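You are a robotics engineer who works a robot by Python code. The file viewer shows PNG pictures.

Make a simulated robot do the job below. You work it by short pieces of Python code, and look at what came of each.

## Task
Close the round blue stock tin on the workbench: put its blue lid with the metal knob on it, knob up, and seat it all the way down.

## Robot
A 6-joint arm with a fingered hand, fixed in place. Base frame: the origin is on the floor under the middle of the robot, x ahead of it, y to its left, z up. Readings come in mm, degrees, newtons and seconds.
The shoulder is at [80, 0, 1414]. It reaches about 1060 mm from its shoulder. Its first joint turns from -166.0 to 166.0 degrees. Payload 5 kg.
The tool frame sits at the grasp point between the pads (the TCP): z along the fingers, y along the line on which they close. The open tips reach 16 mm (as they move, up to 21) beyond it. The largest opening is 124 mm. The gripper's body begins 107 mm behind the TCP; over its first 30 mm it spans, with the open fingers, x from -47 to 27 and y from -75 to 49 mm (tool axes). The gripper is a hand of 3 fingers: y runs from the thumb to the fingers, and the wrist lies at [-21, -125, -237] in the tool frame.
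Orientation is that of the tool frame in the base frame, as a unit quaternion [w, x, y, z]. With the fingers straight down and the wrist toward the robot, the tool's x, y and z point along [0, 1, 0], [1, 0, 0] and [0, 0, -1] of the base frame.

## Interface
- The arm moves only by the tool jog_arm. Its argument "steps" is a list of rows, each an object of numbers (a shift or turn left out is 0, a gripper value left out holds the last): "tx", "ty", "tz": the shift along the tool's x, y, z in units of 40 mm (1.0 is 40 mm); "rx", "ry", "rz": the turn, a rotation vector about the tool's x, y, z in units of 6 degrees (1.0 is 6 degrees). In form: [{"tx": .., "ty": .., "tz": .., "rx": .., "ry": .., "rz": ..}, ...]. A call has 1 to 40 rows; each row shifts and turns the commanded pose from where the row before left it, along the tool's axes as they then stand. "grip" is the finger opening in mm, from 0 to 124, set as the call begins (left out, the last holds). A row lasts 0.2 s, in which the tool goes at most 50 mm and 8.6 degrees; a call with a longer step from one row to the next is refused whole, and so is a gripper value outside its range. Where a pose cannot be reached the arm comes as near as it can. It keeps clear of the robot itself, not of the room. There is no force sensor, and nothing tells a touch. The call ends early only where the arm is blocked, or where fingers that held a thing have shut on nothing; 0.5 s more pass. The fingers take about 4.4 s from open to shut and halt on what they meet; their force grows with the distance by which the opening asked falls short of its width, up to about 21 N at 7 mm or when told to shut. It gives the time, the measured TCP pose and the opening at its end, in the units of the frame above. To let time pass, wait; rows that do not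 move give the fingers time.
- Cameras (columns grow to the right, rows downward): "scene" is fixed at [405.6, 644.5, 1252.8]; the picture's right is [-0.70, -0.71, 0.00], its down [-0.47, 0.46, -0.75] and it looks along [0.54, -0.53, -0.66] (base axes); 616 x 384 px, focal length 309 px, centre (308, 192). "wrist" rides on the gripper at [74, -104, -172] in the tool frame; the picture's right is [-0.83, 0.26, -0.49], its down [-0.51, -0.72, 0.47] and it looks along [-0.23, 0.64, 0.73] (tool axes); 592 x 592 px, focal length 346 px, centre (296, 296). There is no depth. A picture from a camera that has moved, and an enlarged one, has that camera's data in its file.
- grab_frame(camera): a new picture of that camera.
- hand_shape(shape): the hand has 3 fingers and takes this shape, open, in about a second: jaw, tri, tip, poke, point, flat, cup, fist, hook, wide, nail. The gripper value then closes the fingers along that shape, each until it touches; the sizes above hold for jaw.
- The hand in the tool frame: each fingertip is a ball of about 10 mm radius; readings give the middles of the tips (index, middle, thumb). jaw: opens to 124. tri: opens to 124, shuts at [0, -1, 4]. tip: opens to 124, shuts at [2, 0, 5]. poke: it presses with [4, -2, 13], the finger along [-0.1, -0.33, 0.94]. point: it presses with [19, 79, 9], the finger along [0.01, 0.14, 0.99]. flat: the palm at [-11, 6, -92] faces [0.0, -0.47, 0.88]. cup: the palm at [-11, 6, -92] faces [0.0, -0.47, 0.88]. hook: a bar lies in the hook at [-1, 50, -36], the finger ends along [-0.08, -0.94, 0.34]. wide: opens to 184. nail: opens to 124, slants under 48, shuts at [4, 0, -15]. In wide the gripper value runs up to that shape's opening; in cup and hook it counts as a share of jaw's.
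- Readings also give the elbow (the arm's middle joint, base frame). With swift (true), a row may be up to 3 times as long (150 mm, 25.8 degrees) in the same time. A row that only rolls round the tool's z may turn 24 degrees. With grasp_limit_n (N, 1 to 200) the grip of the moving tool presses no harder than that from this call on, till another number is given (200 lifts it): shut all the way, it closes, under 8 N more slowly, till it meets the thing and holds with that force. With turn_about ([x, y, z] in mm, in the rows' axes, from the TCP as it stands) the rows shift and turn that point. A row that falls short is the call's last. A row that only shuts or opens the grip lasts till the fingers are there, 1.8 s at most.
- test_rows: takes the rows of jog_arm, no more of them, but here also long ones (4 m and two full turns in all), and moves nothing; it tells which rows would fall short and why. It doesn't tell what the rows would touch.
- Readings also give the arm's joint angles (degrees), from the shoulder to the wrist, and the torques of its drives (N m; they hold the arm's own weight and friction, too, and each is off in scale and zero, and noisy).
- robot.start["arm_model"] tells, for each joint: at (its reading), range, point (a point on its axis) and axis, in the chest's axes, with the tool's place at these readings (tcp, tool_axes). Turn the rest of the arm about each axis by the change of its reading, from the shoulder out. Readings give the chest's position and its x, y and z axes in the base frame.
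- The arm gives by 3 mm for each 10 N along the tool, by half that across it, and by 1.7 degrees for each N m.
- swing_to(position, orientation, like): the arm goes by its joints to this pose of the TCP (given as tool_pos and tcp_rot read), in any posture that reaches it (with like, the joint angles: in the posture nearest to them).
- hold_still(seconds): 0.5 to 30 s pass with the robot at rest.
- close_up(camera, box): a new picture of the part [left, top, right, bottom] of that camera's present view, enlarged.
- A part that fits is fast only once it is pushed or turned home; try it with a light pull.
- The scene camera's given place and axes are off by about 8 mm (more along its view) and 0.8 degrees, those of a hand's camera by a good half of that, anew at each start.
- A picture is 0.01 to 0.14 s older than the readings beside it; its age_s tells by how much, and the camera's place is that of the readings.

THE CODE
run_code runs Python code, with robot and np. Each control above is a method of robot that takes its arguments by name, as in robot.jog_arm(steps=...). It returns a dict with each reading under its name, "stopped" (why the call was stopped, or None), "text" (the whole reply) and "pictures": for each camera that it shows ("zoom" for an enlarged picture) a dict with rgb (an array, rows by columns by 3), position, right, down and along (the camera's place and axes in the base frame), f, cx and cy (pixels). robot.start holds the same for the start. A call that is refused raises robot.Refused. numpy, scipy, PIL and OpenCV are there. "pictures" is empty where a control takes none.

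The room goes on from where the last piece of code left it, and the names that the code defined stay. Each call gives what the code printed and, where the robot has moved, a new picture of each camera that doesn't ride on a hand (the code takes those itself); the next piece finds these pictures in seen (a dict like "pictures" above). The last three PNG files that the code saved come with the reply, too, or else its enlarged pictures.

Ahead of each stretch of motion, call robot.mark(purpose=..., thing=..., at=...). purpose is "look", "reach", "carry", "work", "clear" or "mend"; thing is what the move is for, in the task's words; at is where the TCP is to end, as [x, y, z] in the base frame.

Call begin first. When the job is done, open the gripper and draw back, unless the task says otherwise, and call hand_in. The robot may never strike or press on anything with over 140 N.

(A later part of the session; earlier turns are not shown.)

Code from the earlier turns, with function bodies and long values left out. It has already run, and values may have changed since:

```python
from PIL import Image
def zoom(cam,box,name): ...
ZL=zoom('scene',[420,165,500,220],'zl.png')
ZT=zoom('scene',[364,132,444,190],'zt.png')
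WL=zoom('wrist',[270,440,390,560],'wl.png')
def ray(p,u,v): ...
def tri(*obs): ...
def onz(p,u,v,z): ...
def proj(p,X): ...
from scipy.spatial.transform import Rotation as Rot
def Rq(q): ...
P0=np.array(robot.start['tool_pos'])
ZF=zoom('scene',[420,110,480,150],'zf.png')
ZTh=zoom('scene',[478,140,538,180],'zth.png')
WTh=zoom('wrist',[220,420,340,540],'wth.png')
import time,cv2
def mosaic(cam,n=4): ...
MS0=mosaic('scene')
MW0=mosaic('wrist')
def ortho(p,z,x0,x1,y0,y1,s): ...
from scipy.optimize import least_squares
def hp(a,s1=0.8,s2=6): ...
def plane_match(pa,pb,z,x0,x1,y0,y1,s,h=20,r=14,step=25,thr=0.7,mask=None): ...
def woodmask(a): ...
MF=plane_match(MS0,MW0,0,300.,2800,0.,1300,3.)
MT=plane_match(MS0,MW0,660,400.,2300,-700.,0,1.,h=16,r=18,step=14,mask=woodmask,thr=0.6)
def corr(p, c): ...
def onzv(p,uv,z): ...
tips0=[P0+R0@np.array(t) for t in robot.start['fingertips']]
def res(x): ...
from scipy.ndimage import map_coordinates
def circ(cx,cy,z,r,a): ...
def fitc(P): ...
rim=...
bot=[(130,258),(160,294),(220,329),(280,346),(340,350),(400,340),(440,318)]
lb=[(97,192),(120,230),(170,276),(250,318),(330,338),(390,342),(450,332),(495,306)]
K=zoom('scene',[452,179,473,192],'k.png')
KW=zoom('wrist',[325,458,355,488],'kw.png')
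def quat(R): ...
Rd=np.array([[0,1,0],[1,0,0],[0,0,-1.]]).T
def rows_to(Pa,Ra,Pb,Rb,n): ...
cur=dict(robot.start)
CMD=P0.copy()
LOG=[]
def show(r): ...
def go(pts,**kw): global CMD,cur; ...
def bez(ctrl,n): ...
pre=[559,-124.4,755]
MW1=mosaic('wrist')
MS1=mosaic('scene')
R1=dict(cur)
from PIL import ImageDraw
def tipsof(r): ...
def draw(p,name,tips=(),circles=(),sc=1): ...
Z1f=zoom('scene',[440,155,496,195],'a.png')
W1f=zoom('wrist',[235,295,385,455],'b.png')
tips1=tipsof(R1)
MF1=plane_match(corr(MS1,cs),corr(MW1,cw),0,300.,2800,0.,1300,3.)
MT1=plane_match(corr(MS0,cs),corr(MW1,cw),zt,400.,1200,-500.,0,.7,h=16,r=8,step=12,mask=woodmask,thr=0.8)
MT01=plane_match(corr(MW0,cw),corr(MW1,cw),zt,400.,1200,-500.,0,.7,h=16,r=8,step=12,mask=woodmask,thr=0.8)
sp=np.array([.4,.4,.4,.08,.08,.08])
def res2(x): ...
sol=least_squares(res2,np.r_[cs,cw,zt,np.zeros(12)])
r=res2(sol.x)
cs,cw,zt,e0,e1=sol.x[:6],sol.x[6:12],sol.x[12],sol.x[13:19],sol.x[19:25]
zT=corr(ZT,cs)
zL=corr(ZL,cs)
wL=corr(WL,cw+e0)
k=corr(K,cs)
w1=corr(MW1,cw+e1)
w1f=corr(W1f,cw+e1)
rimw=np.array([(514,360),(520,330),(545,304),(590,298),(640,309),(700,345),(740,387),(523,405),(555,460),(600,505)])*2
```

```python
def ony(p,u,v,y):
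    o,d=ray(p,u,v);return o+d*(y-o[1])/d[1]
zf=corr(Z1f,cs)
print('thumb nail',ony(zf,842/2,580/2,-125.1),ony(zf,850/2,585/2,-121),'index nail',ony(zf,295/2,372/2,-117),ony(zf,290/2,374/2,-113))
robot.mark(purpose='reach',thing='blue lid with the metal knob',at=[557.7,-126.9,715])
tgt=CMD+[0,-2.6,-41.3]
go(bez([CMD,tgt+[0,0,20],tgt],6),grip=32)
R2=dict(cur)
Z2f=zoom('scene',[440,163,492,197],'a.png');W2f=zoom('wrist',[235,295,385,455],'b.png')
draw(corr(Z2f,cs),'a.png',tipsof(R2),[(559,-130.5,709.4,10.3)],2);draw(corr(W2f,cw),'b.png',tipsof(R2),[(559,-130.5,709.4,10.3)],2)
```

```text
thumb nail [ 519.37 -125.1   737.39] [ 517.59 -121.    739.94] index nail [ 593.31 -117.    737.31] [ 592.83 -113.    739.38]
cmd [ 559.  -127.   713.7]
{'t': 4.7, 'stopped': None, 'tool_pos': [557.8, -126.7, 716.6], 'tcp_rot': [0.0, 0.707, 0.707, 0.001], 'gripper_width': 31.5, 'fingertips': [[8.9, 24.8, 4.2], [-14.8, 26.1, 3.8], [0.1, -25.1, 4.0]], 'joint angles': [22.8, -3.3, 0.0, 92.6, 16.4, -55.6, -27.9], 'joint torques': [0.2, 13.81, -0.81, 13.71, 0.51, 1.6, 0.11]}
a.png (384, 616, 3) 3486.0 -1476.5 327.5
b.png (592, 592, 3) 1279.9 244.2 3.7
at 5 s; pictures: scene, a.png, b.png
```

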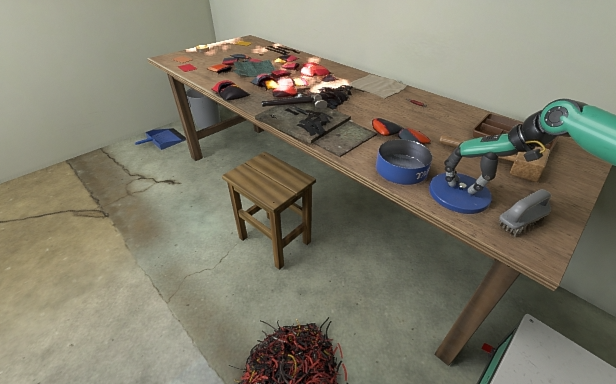

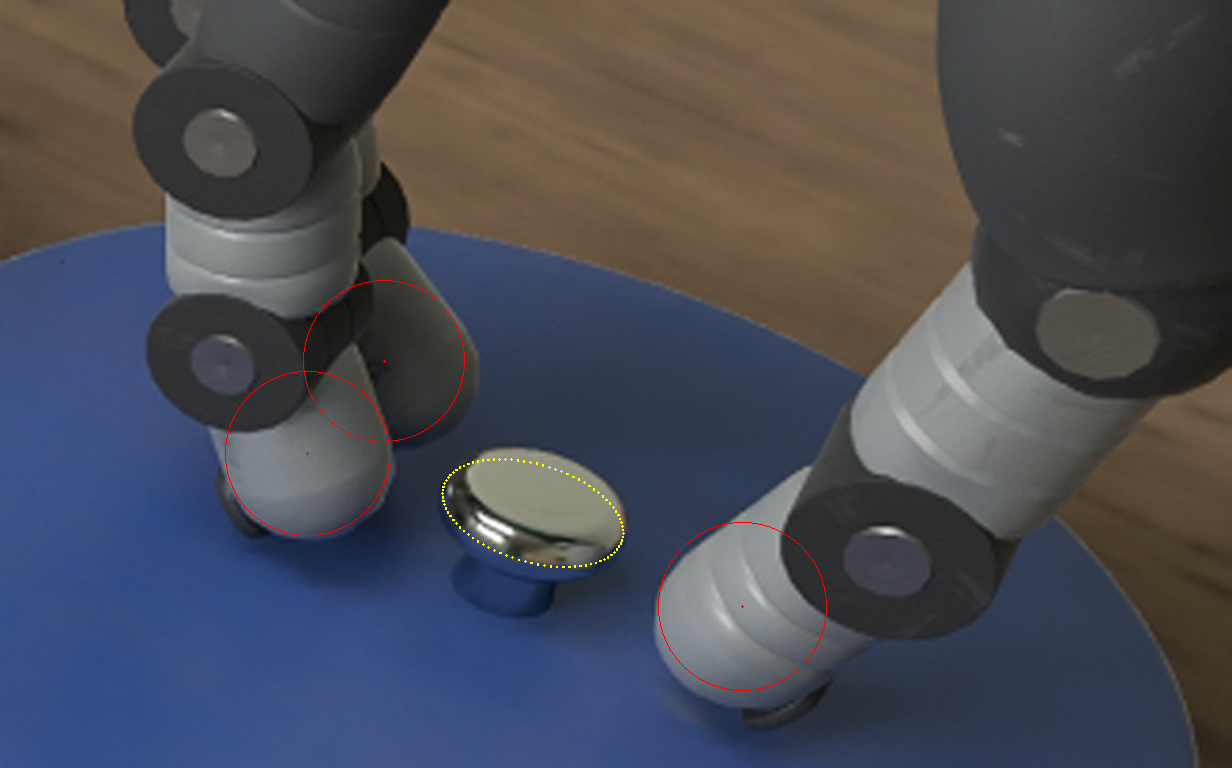

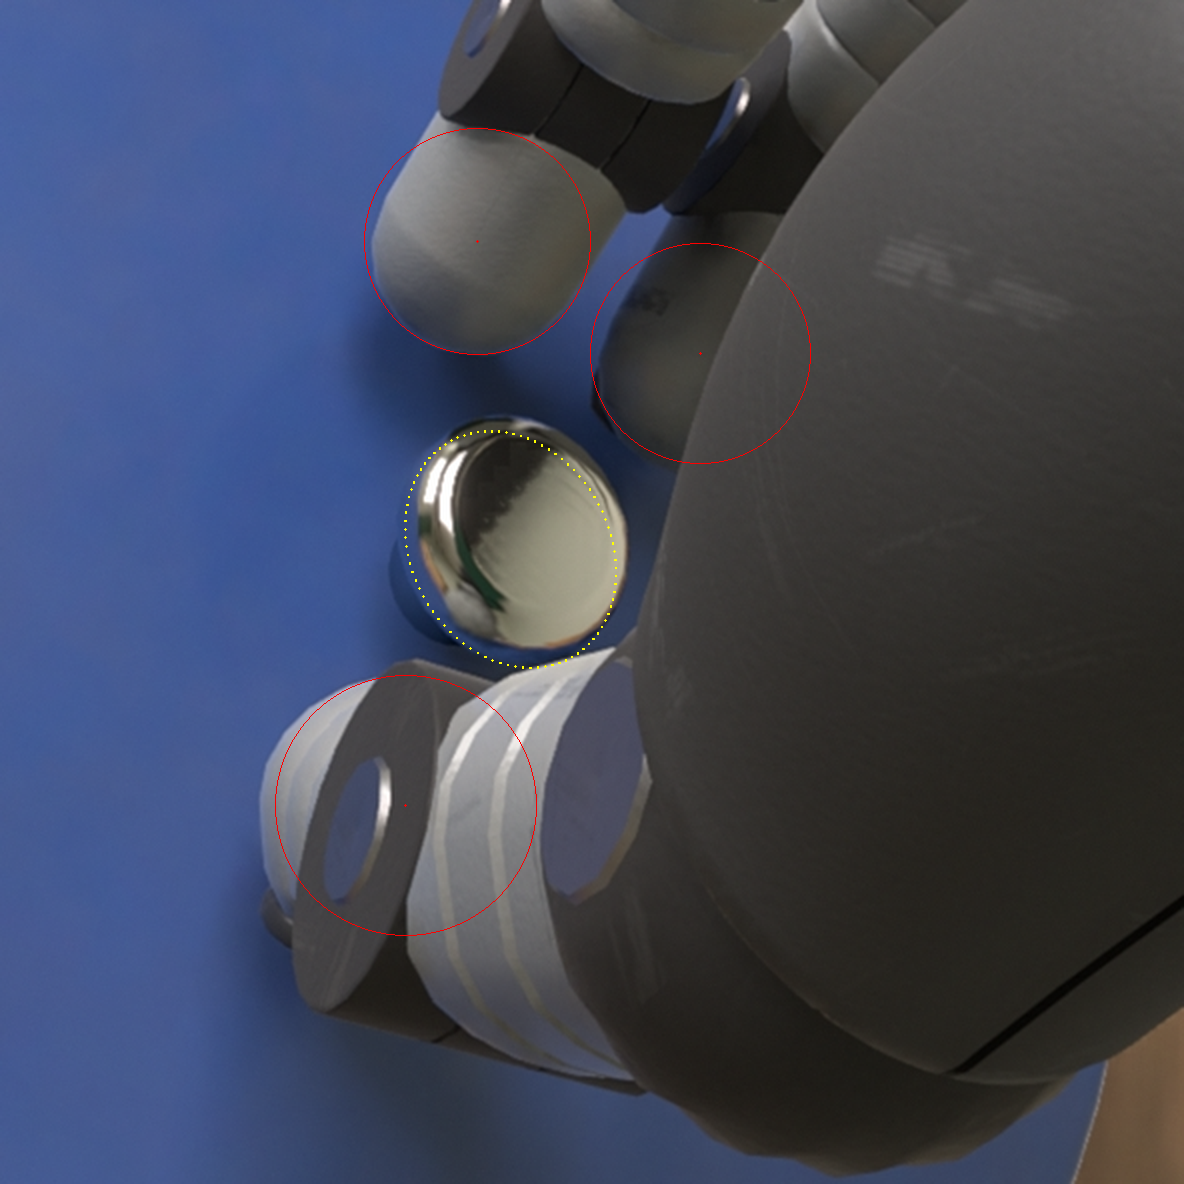

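```python
SREF=corr(MS0,cs)
def locate(MW,r):
    w=corr(MW,cw)
    A=plane_match(SREF,w,0,300.,2800,0.,1300,3.,step=35)
    B=plane_match(SREF,w,zt,400.,1200,-500.,0,.7,h=16,r=10,step=14,mask=woodmask,thr=0.8)
    def f(e):
        w=corr(MW,cw+e);q=[e/np.array([3,3,3,.5,.5,.5])]
        if len(A):q.append((proj(w,onzv(SREF,A[:,:2],0))-A[:,2:4]).ravel())
        if len(B):q.append((proj(w,onzv(SREF,B[:,:2],zt))-B[:,2:4]).ravel())
        return np.concatenate(q)
    s=least_squares(f,np.zeros(6),loss='soft_l1');s=least_squares(f,s.x,loss='cauchy')
    w2=corr(MW,cw+s.x)
    Ba=np.stack([w['right'],w['down'],w['along']],1);Bb=np.stack([w2['right'],w2['down'],w2['along']],1)
    tcp=w2['position']+Bb@Ba.T@(np.array(r['tool_pos'])-w['position'])
    print('n',len(A),len(B),'e',s.x,'res',np.median(abs(s.fun)),'tcp',tcp,'rot',np.degrees(Rot.from_matrix(Bb@Ba.T@Rq(r['tcp_rot'])@Rd.T).as_rotvec()))
    return s.x,tcp
MW2=mosaic('wrist');e2,T2=locate(MW2,R2)
_=locate(MW1,R1);_=locate(MW0,robot.start)
print(MW2['position']-R2['tool_pos'],MW1['position']-R1['tool_pos'],MW0['position']-P0)
zf=corr(Z2f,cs);wf=corr(W2f,cw+e2)
print('index',tri((zf,311/2,457/2),(wf,483/2,241/2)),'middle',tri((zf,398/2,365/2),(wf,708/2,350/2)))
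print('thumb nail',ony(zf,750/2,720/2,-126.6),'index nail',ony(zf,262/2,536/2,-117.8))
```

```text
n 63 288 e [-0.4   1.27  0.96  0.04  0.04  0.07] res 0.11721227566891912 tcp [ 557.54 -127.25  715.2 ] rot [ 0.1  -0.15 -0.05]
n 70 197 e [ 0.21 -0.21 -0.25 -0.01  0.   -0.02] res 0.1722136225904478 tcp [ 557.61 -124.25  756.88] rot [ 0.06 -0.06  0.01]
n 104 258 e [-0.46  0.34  0.26 -0.01 -0.02  0.04] res 0.10159356756400939 tcp [536.05  45.13 914.56] rot [ 0.12 -0.07 -0.02]
[-104.5   74.3  171.5] [-104.1   74.1  170.2] [-103.8   74.   172. ]
index (array([ 582.31, -118.65,  711.6 ]), [0.040791407239692205, 0.040791407239688125]) middle (array([ 582.49, -141.49,  713.48]), [0.3818601555612737, 0.3818601555612764])
thumb nail [ 526.76 -126.6   698.23] index nail [ 583.98 -117.8   698.49]
at 5 s; pictures: 100_zoom.png, 101_zoom.png, 102_zoom.png
```

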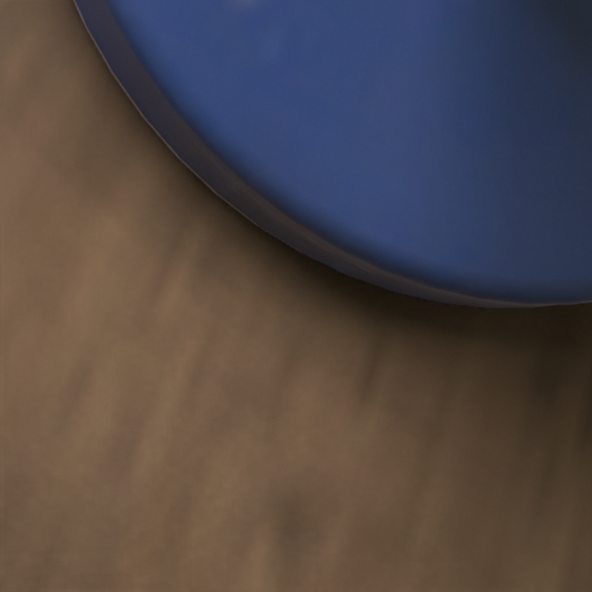

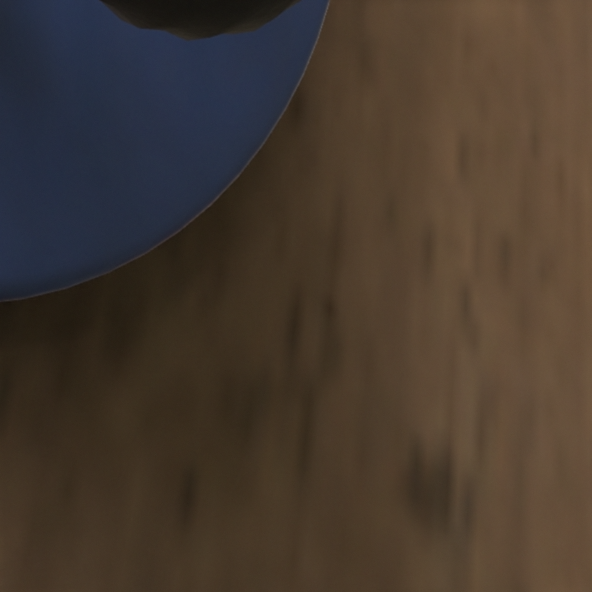

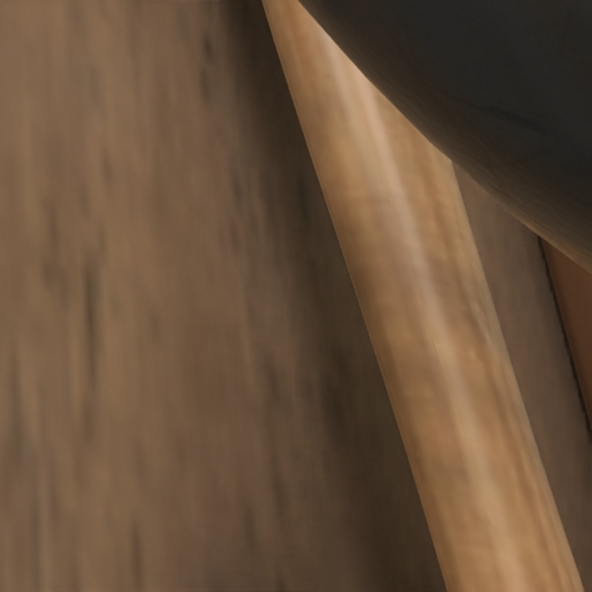

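```python
robot.mark(purpose='reach',thing='blue lid with the metal knob',at=[557.7,-127,713.3])
tgt=CMD+[0,0,-1.5]
go([tgt]*6,grip=0)
R3=dict(cur)
Z3f=zoom('scene',[425,160,501,216],'a.png');W3f=zoom('wrist',[235,295,385,455],'b.png')
draw(corr(Z3f,cs),'a.png',tipsof(R3),[(559,-130.5,709.4,10.3),(559.1,-130.8,zt,80)],2);draw(corr(W3f,cw),'b.png',tipsof(R3),[(559,-130.5,709.4,10.3)],2)
```

```text
cmd [ 559.  -127.   712.2]
{'t': 6.3, 'stopped': None, 'tool_pos': [556.0, -126.7, 714.6], 'tcp_rot': [-0.001, 0.707, 0.707, 0.0], 'gripper_width': 13.3, 'fingertips': [[7.6, 15.1, 3.8], [-15.0, 16.3, 4.4], [0.5, -15.2, 3.1]], 'joint angles': [22.9, -3.3, 0.0, 92.5, 16.5, -55.6, -28.1], 'joint torques': [0.6, 12.69, -0.56, 13.19, 0.46, 1.65, 0.06]}
a.png (384, 616, 3) 2116.5 -754.9 219.4
b.png (592, 592, 3) 1279.9 244.2 3.7
at 6 s; pictures: scene, a.png, b.png
```

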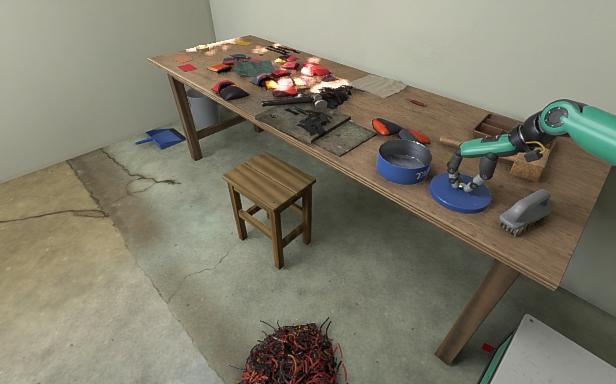

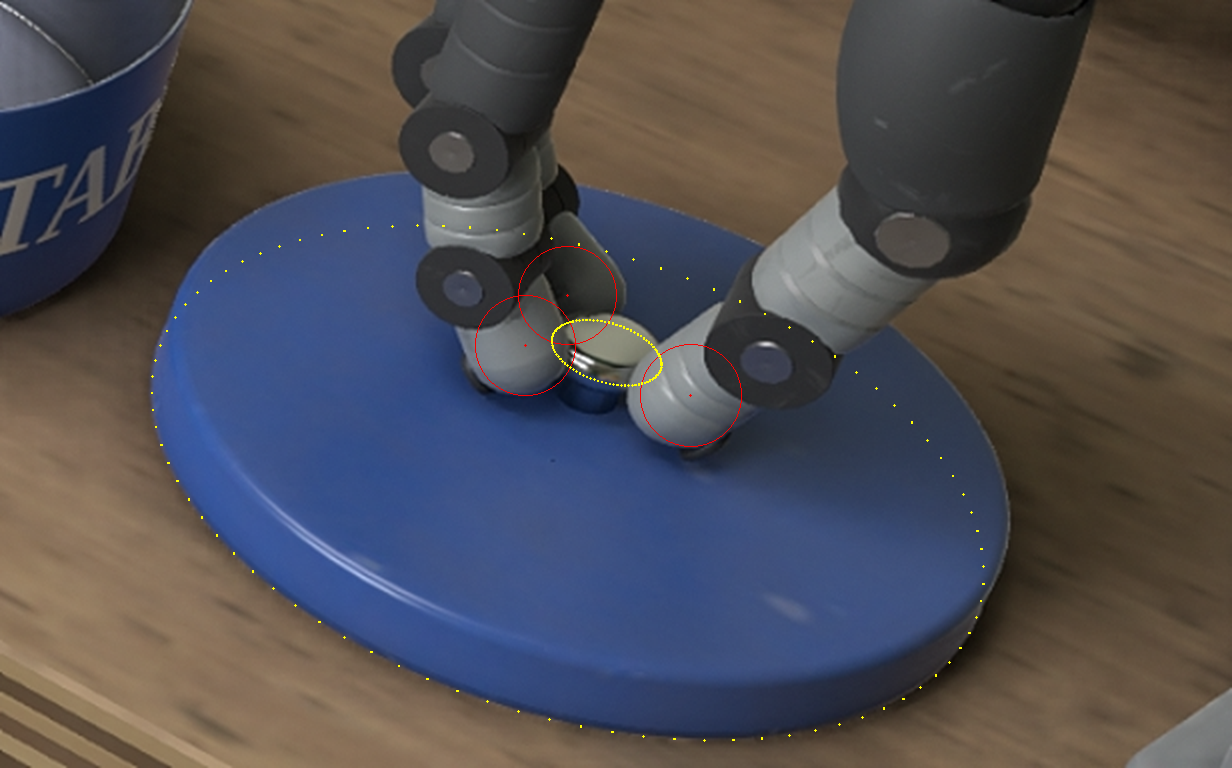

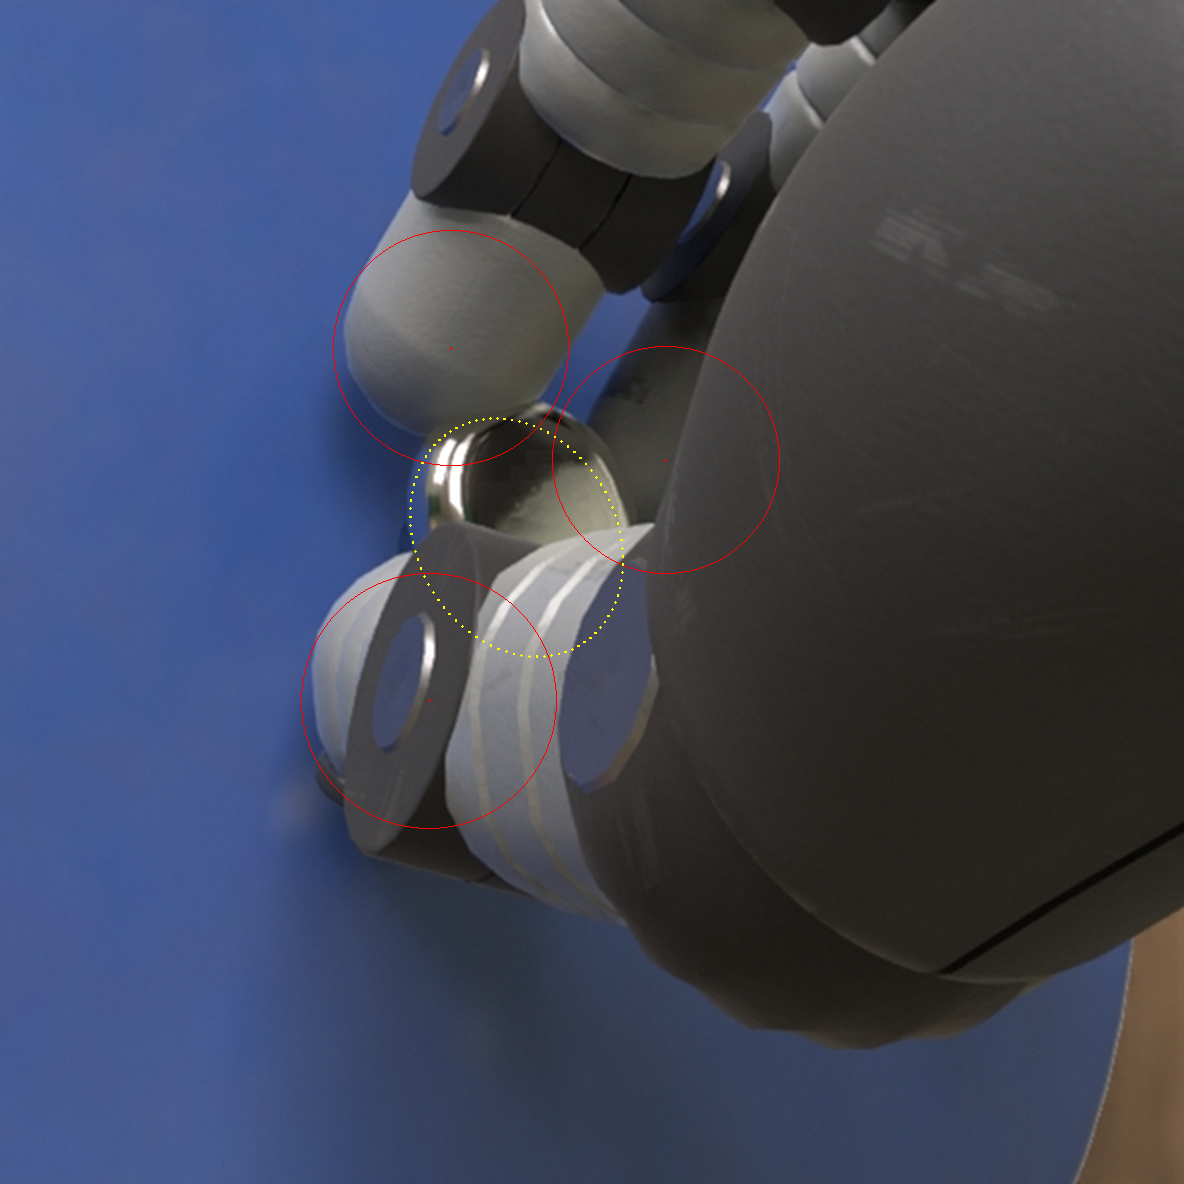

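```python
MW3=mosaic('wrist');e3,T3=locate(MW3,R3)
robot.mark(purpose='carry',thing='blue lid with the metal knob',at=[561,-127,784])
tgt=CMD+[3,0,70]
go(bez([CMD,CMD+[0,0,40],tgt],8))
R4=dict(cur)
MW4=mosaic('wrist');e4,T4=locate(MW4,R4)
Image.fromarray(MW4['rgb']).resize((1184,1184),Image.LANCZOS).save('w1.png')
Z4=zoom('scene',[425,135,513,200],'a.png');W4f=zoom('wrist',[235,295,385,455],'b.png')
draw(corr(Z4,cs),'a.png',[],[(562.1,-130.8,zt+70,80)],2)
```

```text
n 63 297 e [-0.17  1.1  -0.44 -0.03 -0.01  0.01] res 0.14275324532576406 tcp [ 554.79 -127.03  714.27] rot [ 0.09  0.1  -0.02]
cmd [ 562.  -127.   782.2]
{'t': 8.3, 'stopped': None, 'tool_pos': [561.1, -127.1, 783.8], 'tcp_rot': [0.0, 0.707, 0.707, 0.001], 'gripper_width': 11.1, 'fingertips': [[8.5, 15.4, 4.7], [-15.7, 16.3, 4.6], [0.5, -15.2, 3.1]], 'joint angles': [22.6, -3.2, 0.0, 103.0, 14.7, -65.7, -24.5], 'joint torques': [-0.7, 13.54, -1.02, 14.26, 0.45, 1.57, 0.2]}
n 74 144 e [-0.9   0.13 -0.33 -0.05 -0.06  0.11] res 0.22130537195437228 tcp [ 560.34 -126.19  783.33] rot [ 0.18 -0.04 -0.07]
a.png (384, 616, 3) 1823.4 -643.1 336.7
b.png (592, 592, 3) 1279.9 244.2 3.7
at 8 s; pictures: scene, w1.png, b.png, a.png
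```

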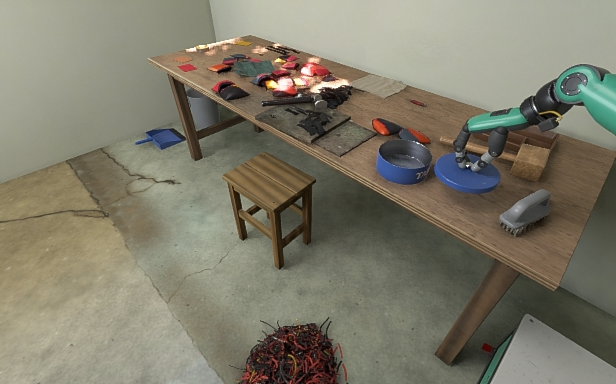

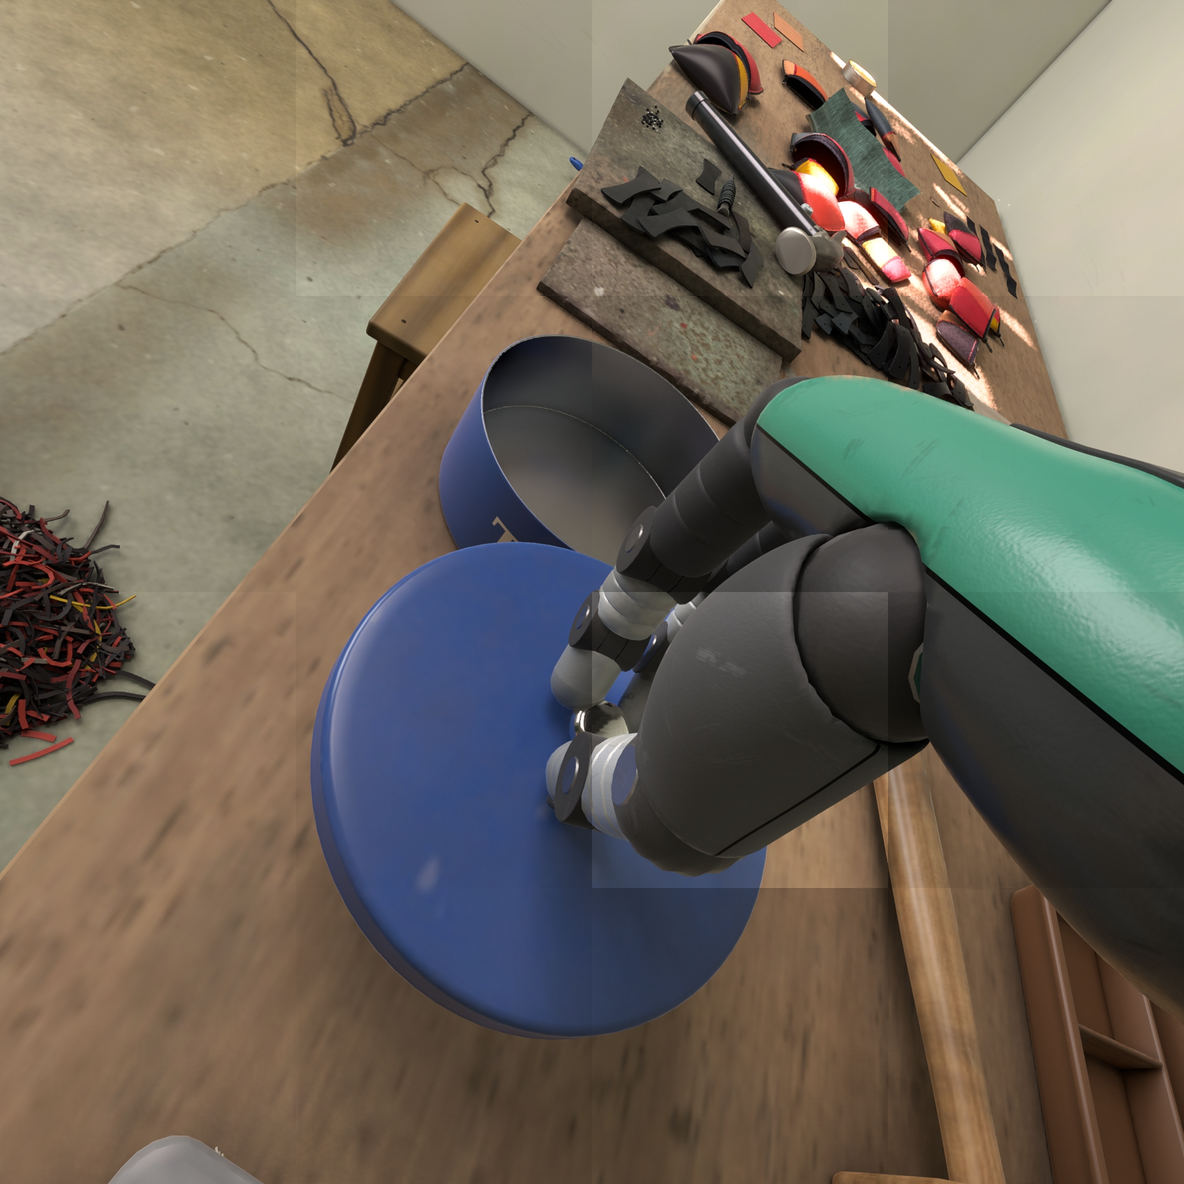

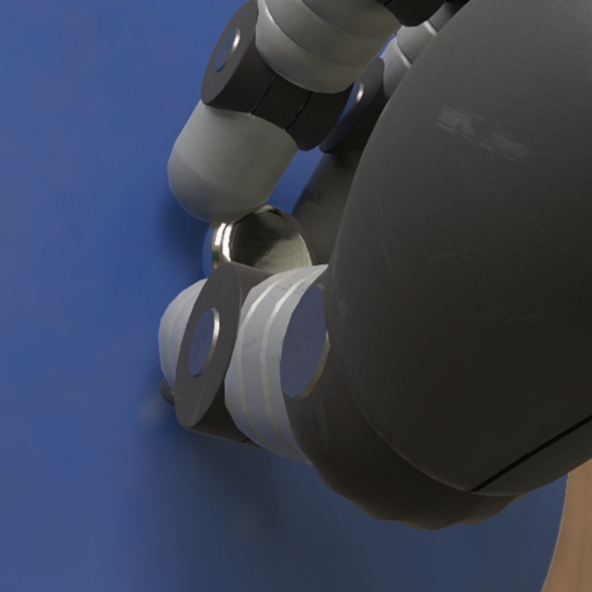

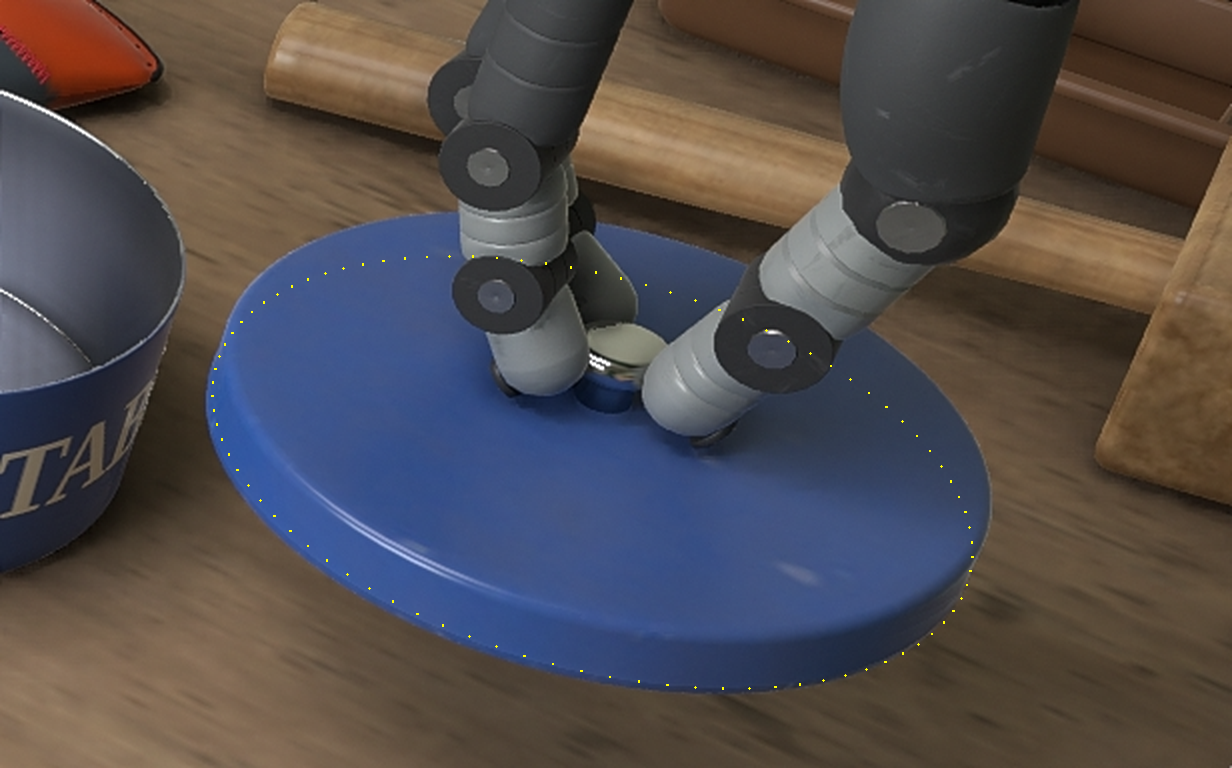

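```python
from scipy.spatial import ConvexHull
ang=np.linspace(0,2*np.pi,240,endpoint=False)
def solid(pose,prof):
    P=np.vstack([circ(0,0,z,r,ang) for r,z in prof])
    return P@Rot.from_rotvec(np.radians([pose[3],pose[4],0])).as_matrix().T+pose[:3]
def lidprof(g):
    R,H,c=g
    return [(R,0.)]+[(R-c+c*np.cos(a),H-c+c*np.sin(a)) for a in np.linspace(0,np.pi/2,6)]
def hulld(p,P,pts,C):
    h=ConvexHull(proj(p,P));d=(pts@h.equations[:,:2].T+h.equations[:,2]).max(1)
    return d*((C-p['position'])@p['along'])/p['f']
def edges(p,P,C,wmm=4,n=260):
    uv=proj(p,P);h=ConvexHull(uv);V=uv[np.r_[h.vertices,h.vertices[0]]]
    s=np.r_[0,np.cumsum(np.linalg.norm(np.diff(V,axis=0),axis=1))];ss=np.linspace(0,s[-1],n,endpoint=False)
    Q=np.stack([np.interp(ss,s,V[:,0]),np.interp(ss,s,V[:,1])],1);T=np.roll(Q,-1,0)-np.roll(Q,1,0);T/=np.linalg.norm(T,axis=1)[:,None]
    N=np.c_[T[:,1],-T[:,0]];N*=np.sign(((Q-Q.mean(0))*N).sum(1))[:,None]
    pm=p['f']/((C-p['position'])@p['along']);w=max(wmm*pm,8);t=np.arange(-w,w,0.25);out=[]
    im=p['rgb'];H,W=im.shape[:2];x0=max(int(Q[:,0].min()-w-3),0);y0=max(int(Q[:,1].min()-w-3),0)
    sub=im[y0:int(Q[:,1].max()+w+4),x0:int(Q[:,0].max()+w+4)].astype(np.float32);D=sub[...,2]-sub[...,0]
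    for q,nn in zip(Q,N):
        X=q+np.outer(t,nn)
        if X.min()<1 or X[:,0].max()>W-2 or X[:,1].max()>H-2:continue
        v=np.mean([map_coordinates(D,[X[:,1]-.5-y0+k*nn[0],X[:,0]-.5-x0-k*nn[1]],order=1) for k in(-1,0,1)],0)
        if v[:6].mean()<15 or v[-6:].mean()>-15:continue
        i=np.nonzero(v>0)[0][-1]
        if i<10 or i>len(t)-11:continue
        a,b=v[i-10],v[i+10]
        if a<10 or b>-10:continue
        m=(a+b)/2;j=i-10+np.nonzero(v[i-10:i+10]>m)[0][-1]
        out.append(q+nn*(t[j]+0.25*(v[j]-m)/(v[j]-v[j+1])))
    return np.array(out)
views=[corr(ZL,cs),corr(WL,cw+e0),corr(MW1,cw+e1),corr(MW2,cw+e2)]
pose=np.array([559.1,-130.7,zt,0,0]);g=np.array([80,16.5,3])
E=[edges(p,solid(pose,lidprof(g)),pose[:3]) for p in views];print([len(e) for e in E])
f=lambda x:np.concatenate([hulld(p,solid(np.r_[x[:2],zt,0,0],lidprof(x[2:])),e,pose[:3]) for p,e in zip(views,E)])
s=least_squares(f,np.r_[pose[:2],g],loss='cauchy',f_scale=0.2);print('lid on table',s.x,np.median(abs(s.fun)));G=s.x[2:]
viewsT=[corr(ZT,cs),corr(MW0,cw+e0),corr(MW1,cw+e1),corr(MW2,cw+e2),corr(MW4,cw+e4)]
tp=np.array([737.3,-117.8,zt,0,0]);tprof=lambda r,h,c:[(r-c,0),(r-.3*c,.3*c),(r,c),(r,h)]
ET=[edges(p,solid(tp,tprof(77.5,59.5,1)),tp[:3]) for p in viewsT];print([len(e) for e in ET])
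f=lambda x:np.concatenate([hulld(p,solid(np.r_[x[:2],zt,0,0],tprof(x[2],59.5,x[3])),e,tp[:3]) for p,e in zip(viewsT,ET) if len(e)])
s=least_squares(f,np.r_[tp[:2],77.5,1],loss='cauchy',f_scale=0.2);print('tin',s.x,np.median(abs(s.fun)));TIN=s.x
def fitlid(vs,pose):
    pose=np.array(pose,float)
    for it in range(2):
        E=[edges(p,solid(pose,lidprof(G)),pose[:3],wmm=6 if it==0 else 3) for p in vs]
        f=lambda x:np.concatenate([hulld(p,solid(x,lidprof(G)),e,pose[:3]) for p,e in zip(vs,E) if len(e)])
        s=least_squares(f,pose,loss='soft_l1',f_scale=0.2);s=least_squares(f,s.x,loss='cauchy',f_scale=0.2);pose=s.x
    print('lid',pose,[len(e) for e in E],np.median(abs(s.fun)),'sd',0.2*np.sqrt(np.diag(np.linalg.inv(s.jac.T@s.jac))));return pose
L3=fitlid([corr(Z3f,cs),corr(MW3,cw+e3)],pose)
L4=fitlid([corr(Z4,cs),corr(MW4,cw+e4)],[563,-130,zt+70,0,0])
# rim of the tin: bright ridge
def ridge(p,c,wmm=2.5):
    a=np.linspace(0,2*np.pi,200,endpoint=False);Q=proj(p,circ(*c,a));T=np.roll(Q,-1,0)-np.roll(Q,1,0);T/=np.linalg.norm(T,axis=1)[:,None];N=np.c_[T[:,1],-T[:,0]]
    g=cv2.cvtColor(p['rgb'],cv2.COLOR_RGB2GRAY).astype(np.float32);pm=p['f']/((np.array(c[:3])-p['position'])@p['along']);t=np.arange(-wmm*pm-3,wmm*pm+3,.25);out=[]
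    for q,nn,tt in zip(Q,N,T):
        v=np.mean([map_coordinates(g,(q+k*tt+np.outer(t,nn)-.5).T[::-1],order=1) for k in(-2,-1,0,1,2)],0)
        sc=v[12:-12]-np.maximum(v[:-24],v[24:]);i=sc.argmax()
        if sc[i]>12:out.append(q+nn*t[i+12])
    return np.array(out)
ER=[ridge(p,(737.4,-117.8,738.7,77.4)) for p in viewsT];print([len(e) for e in ER])
f=lambda x:np.concatenate([hulld(p,circ(*x,ang),e,tp[:3]) for p,e in zip(viewsT,ER) if len(e)])
s=least_squares(f,[737.4,-117.8,738.7,77.4],loss='cauchy',f_scale=0.2);print('rim',s.x,np.median(abs(s.fun)));RIM=s.x
draw(corr(ZT,cs),'a.png',[],[RIM],2)
```

```text
[242, 99, 144, 137]
lid on table [ 558.98 -130.41   79.85   16.39    2.84] 0.05318271587443291
[117, 66, 66, 77, 46]
tin [ 736.93 -117.01   77.77    3.24] 0.07147676075811756
lid [ 559.46 -130.74  679.24    0.1     0.06] [203, 146] 0.0478653413383635 sd [0.02 0.03 0.03 0.02 0.03]
lid [ 562.92 -131.11  746.83   -0.62    0.8 ] [215, 138] 0.06572314163030599 sd [0.02 0.03 0.03 0.02 0.03]
[159, 31, 96, 112, 95]
rim [ 737.06 -116.94  738.99   77.25] 0.09752067915065707
at 8 s; pictures: a.png
```

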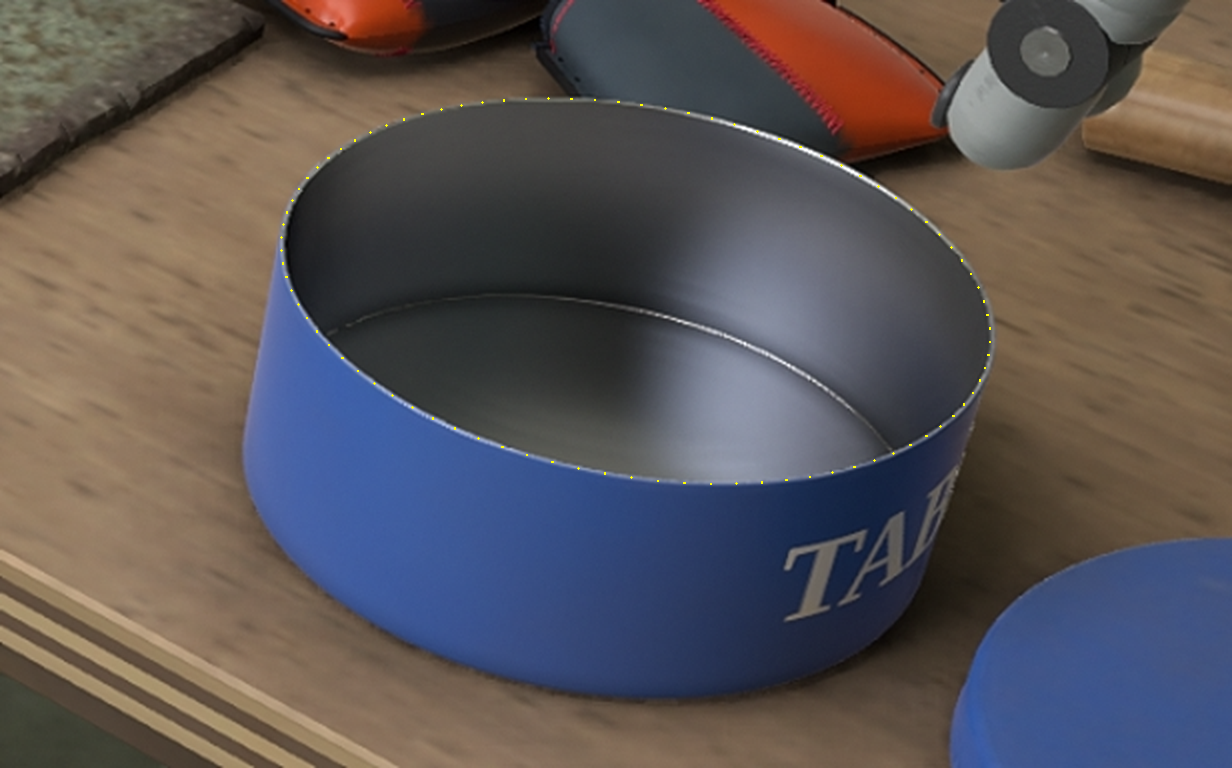

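```python
RC=Rd.copy()
def go(pts,rot=(0,0,0),**kw):
    """pts: commanded TCP points, one per row; rot: base-frame rotation vector (deg) spread over the rows"""
    global cur,CMD,RC
    rows=[];p=CMD.copy();R=RC.copy();rv=np.array(rot,float)/len(pts)
    for q in pts:
        t=R.T@(np.array(q,float)-p)/40;r=R.T@rv/6
        rows.append({k:float(v) for k,v in zip(('tx','ty','tz','rx','ry','rz'),np.r_[t,r])});p=np.array(q,float);R=Rot.from_rotvec(np.radians(rv)).as_matrix()@R
    cur=robot.jog_arm(steps=rows,**kw);CMD=p;RC=R;LOG.append((CMD.copy(),{k:v for k,v in cur.items() if k!='pictures'}));print('cmd',CMD);show(cur);return cur
rot=np.array([-L4[3],-L4[4],0]);off=L4[:3]-T4
Tn=np.array([737.0,-117.0,744])-Rot.from_rotvec(np.radians(rot)).as_matrix()@off
tgt=CMD+Tn-T4;print(Tn)
robot.mark(purpose='carry',thing='blue lid with the metal knob',at=[float(v) for v in Tn.round(1)])
go(bez([CMD,CMD+[30,0,22],tgt+[-15,0,28],tgt],11),rot=rot)
R5=dict(cur)
MW5=mosaic('wrist');e5,T5=locate(MW5,R5)
Image.fromarray(MW5['rgb']).resize((1184,1184),Image.LANCZOS).save('w1.png')
Z5=zoom('scene',[360,126,450,188],'a.png')
L5=fitlid([corr(Z5,cs),corr(MW5,cw+e5)],[737,-117,744,0,0])
draw(corr(Z5,cs),'a.png',[],[RIM],2)
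```

```text
[ 733.9  -112.47  780.52]
cmd [ 735.57 -113.28  779.38]
{'t': 11.0, 'stopped': None, 'tool_pos': [735.6, -112.9, 780.8], 'tcp_rot': [0.001, 0.708, 0.707, 0.007], 'gripper_width': 11.4, 'fingertips': [[9.0, 16.3, 5.2], [-14.7, 15.5, 5.6], [0.5, -15.2, 3.1]], 'joint angles': [14.5, 19.6, 0.0, 73.7, 10.9, -57.2, -17.3], 'joint torques': [-0.07, 23.73, -0.43, 14.65, 0.42, 1.84, 0.12]}
n 69 101 e [ 1.26  1.16  0.65 -0.05 -0.01  0.  ] res 0.14325672613955476 tcp [ 735.35 -114.72  780.3 ] rot [ 0.49 -0.6  -0.1 ]
a.png (384, 616, 3) 1911.7 -292.8 408.8
lid [ 737.68 -118.71  745.4    -0.33    1.09] [92, 113] 0.05929390857188646 sd [0.04 0.04 0.06 0.08 0.08]
at 11 s; pictures: scene, w1.png, a.png
```

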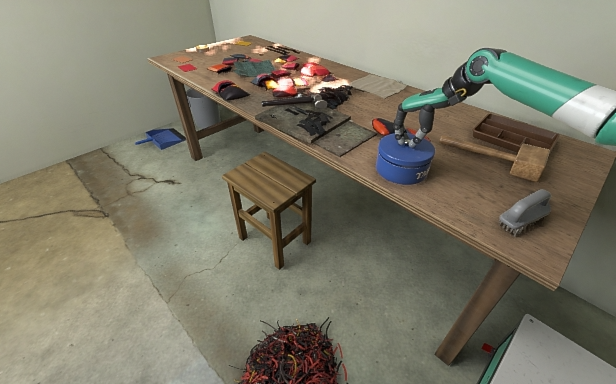

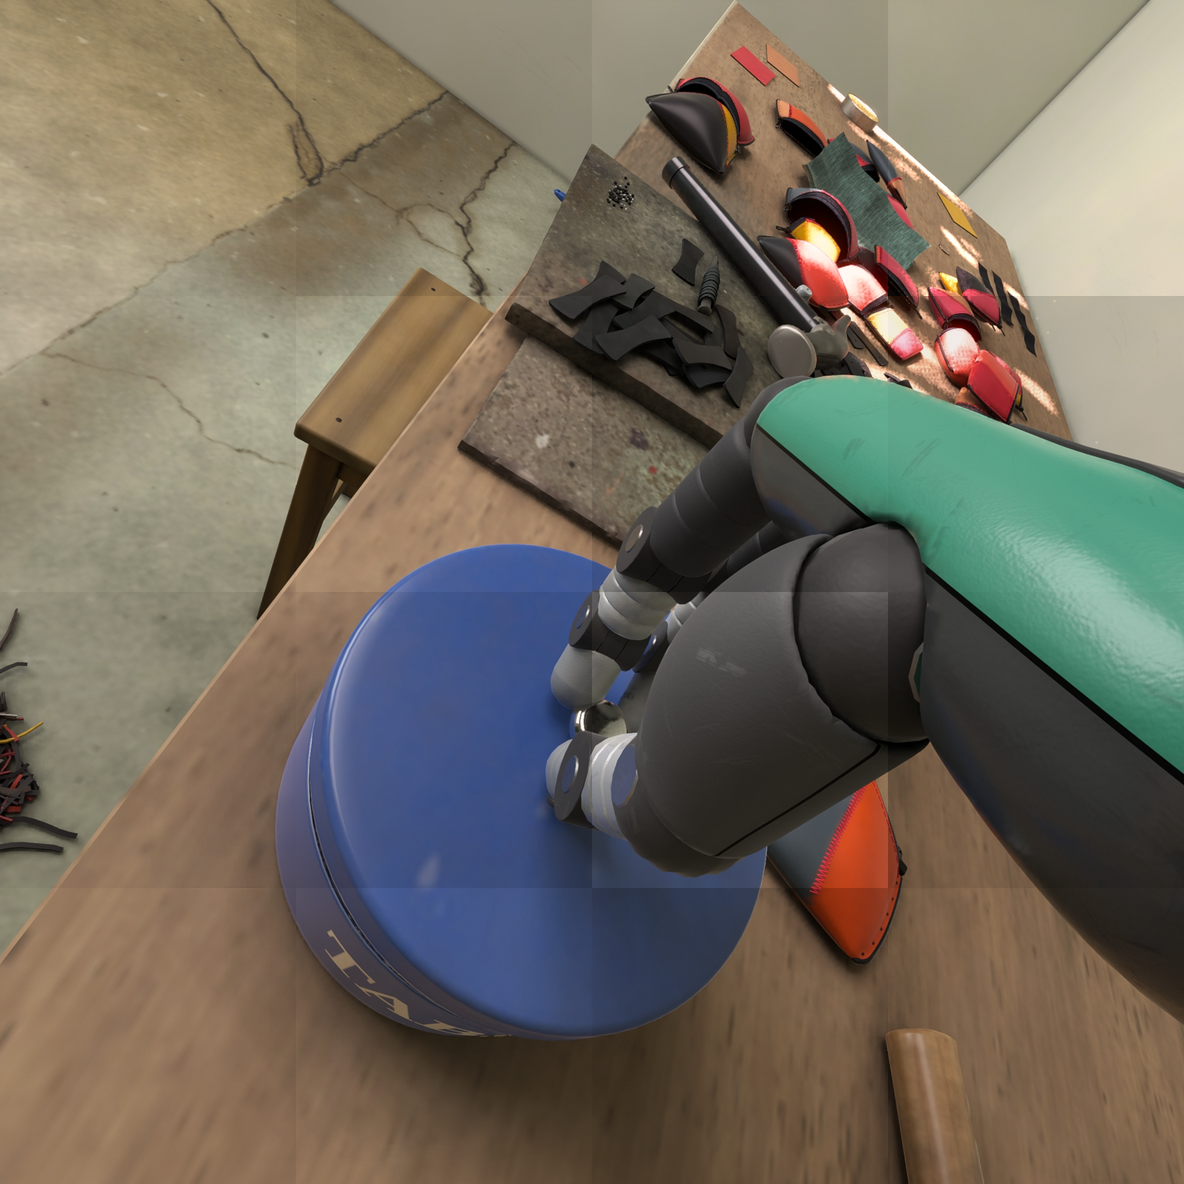

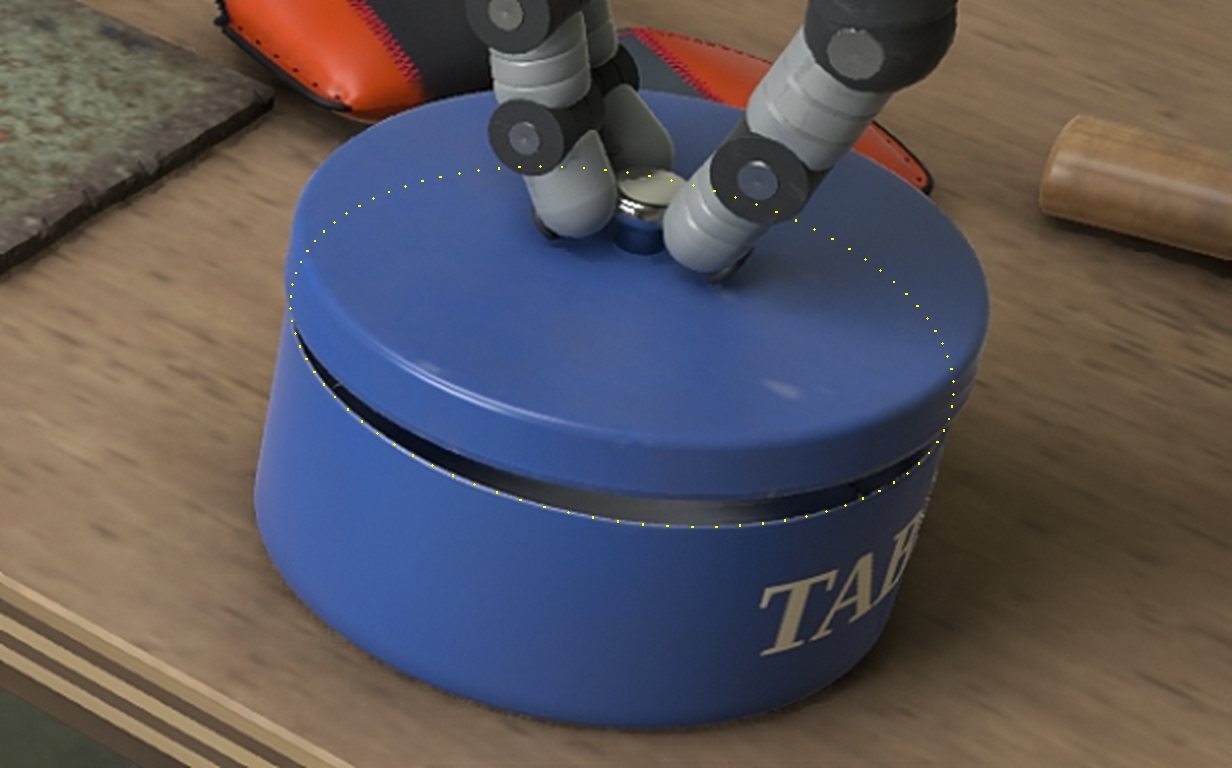

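```python
def drawlid(p,name,L,sc=2,extra=()):
    im=Image.fromarray(p['rgb']);im=im.resize((int(im.width*sc),int(im.height*sc)),Image.LANCZOS);d=ImageDraw.Draw(im)
    for u,v in proj(p,solid(L,[(G[0],0.)])[::3])*sc:d.ellipse([u-.8,v-.8,u+.8,v+.8],fill='red')
    for c in extra:
        for u,v in proj(p,circ(*c,ang[::3]))*sc:d.ellipse([u-.8,v-.8,u+.8,v+.8],fill='yellow')
    im.save(name)
W5z=zoom('wrist',[125,360,295,530],'b.png')
drawlid(corr(Z5,cs),'a.png',L5,extra=[RIM]);drawlid(corr(W5z,cw+e5),'b.png',L5,extra=[RIM])
w5=corr(MW5,cw+e5);e=edges(w5,solid(np.r_[TIN[:2],zt,0,0],tprof(TIN[2],59.5,TIN[3])),tp[:3])
d=hulld(w5,solid(np.r_[TIN[:2],zt,0,0],tprof(TIN[2],59.5,TIN[3])),e,tp[:3]);print(np.c_[e/2,d][::5])
```

```text
b.png (592, 592, 3) 1204.6 595.5 -222.9
[[280.95 878.28   0.08]
 [276.62 851.07   0.04]
 [275.61 823.55   0.05]
 [278.31 796.14   0.01]
 [284.52 769.32  -0.02]
 [294.05 743.49   0.04]
 [306.67 719.     0.07]
 [319.97 694.87  -0.01]
 [331.09 669.52   0.94]
 [344.79 645.09   1.66]
 [360.35 620.95   3.36]]
at 11 s; pictures: a.png, b.png
```

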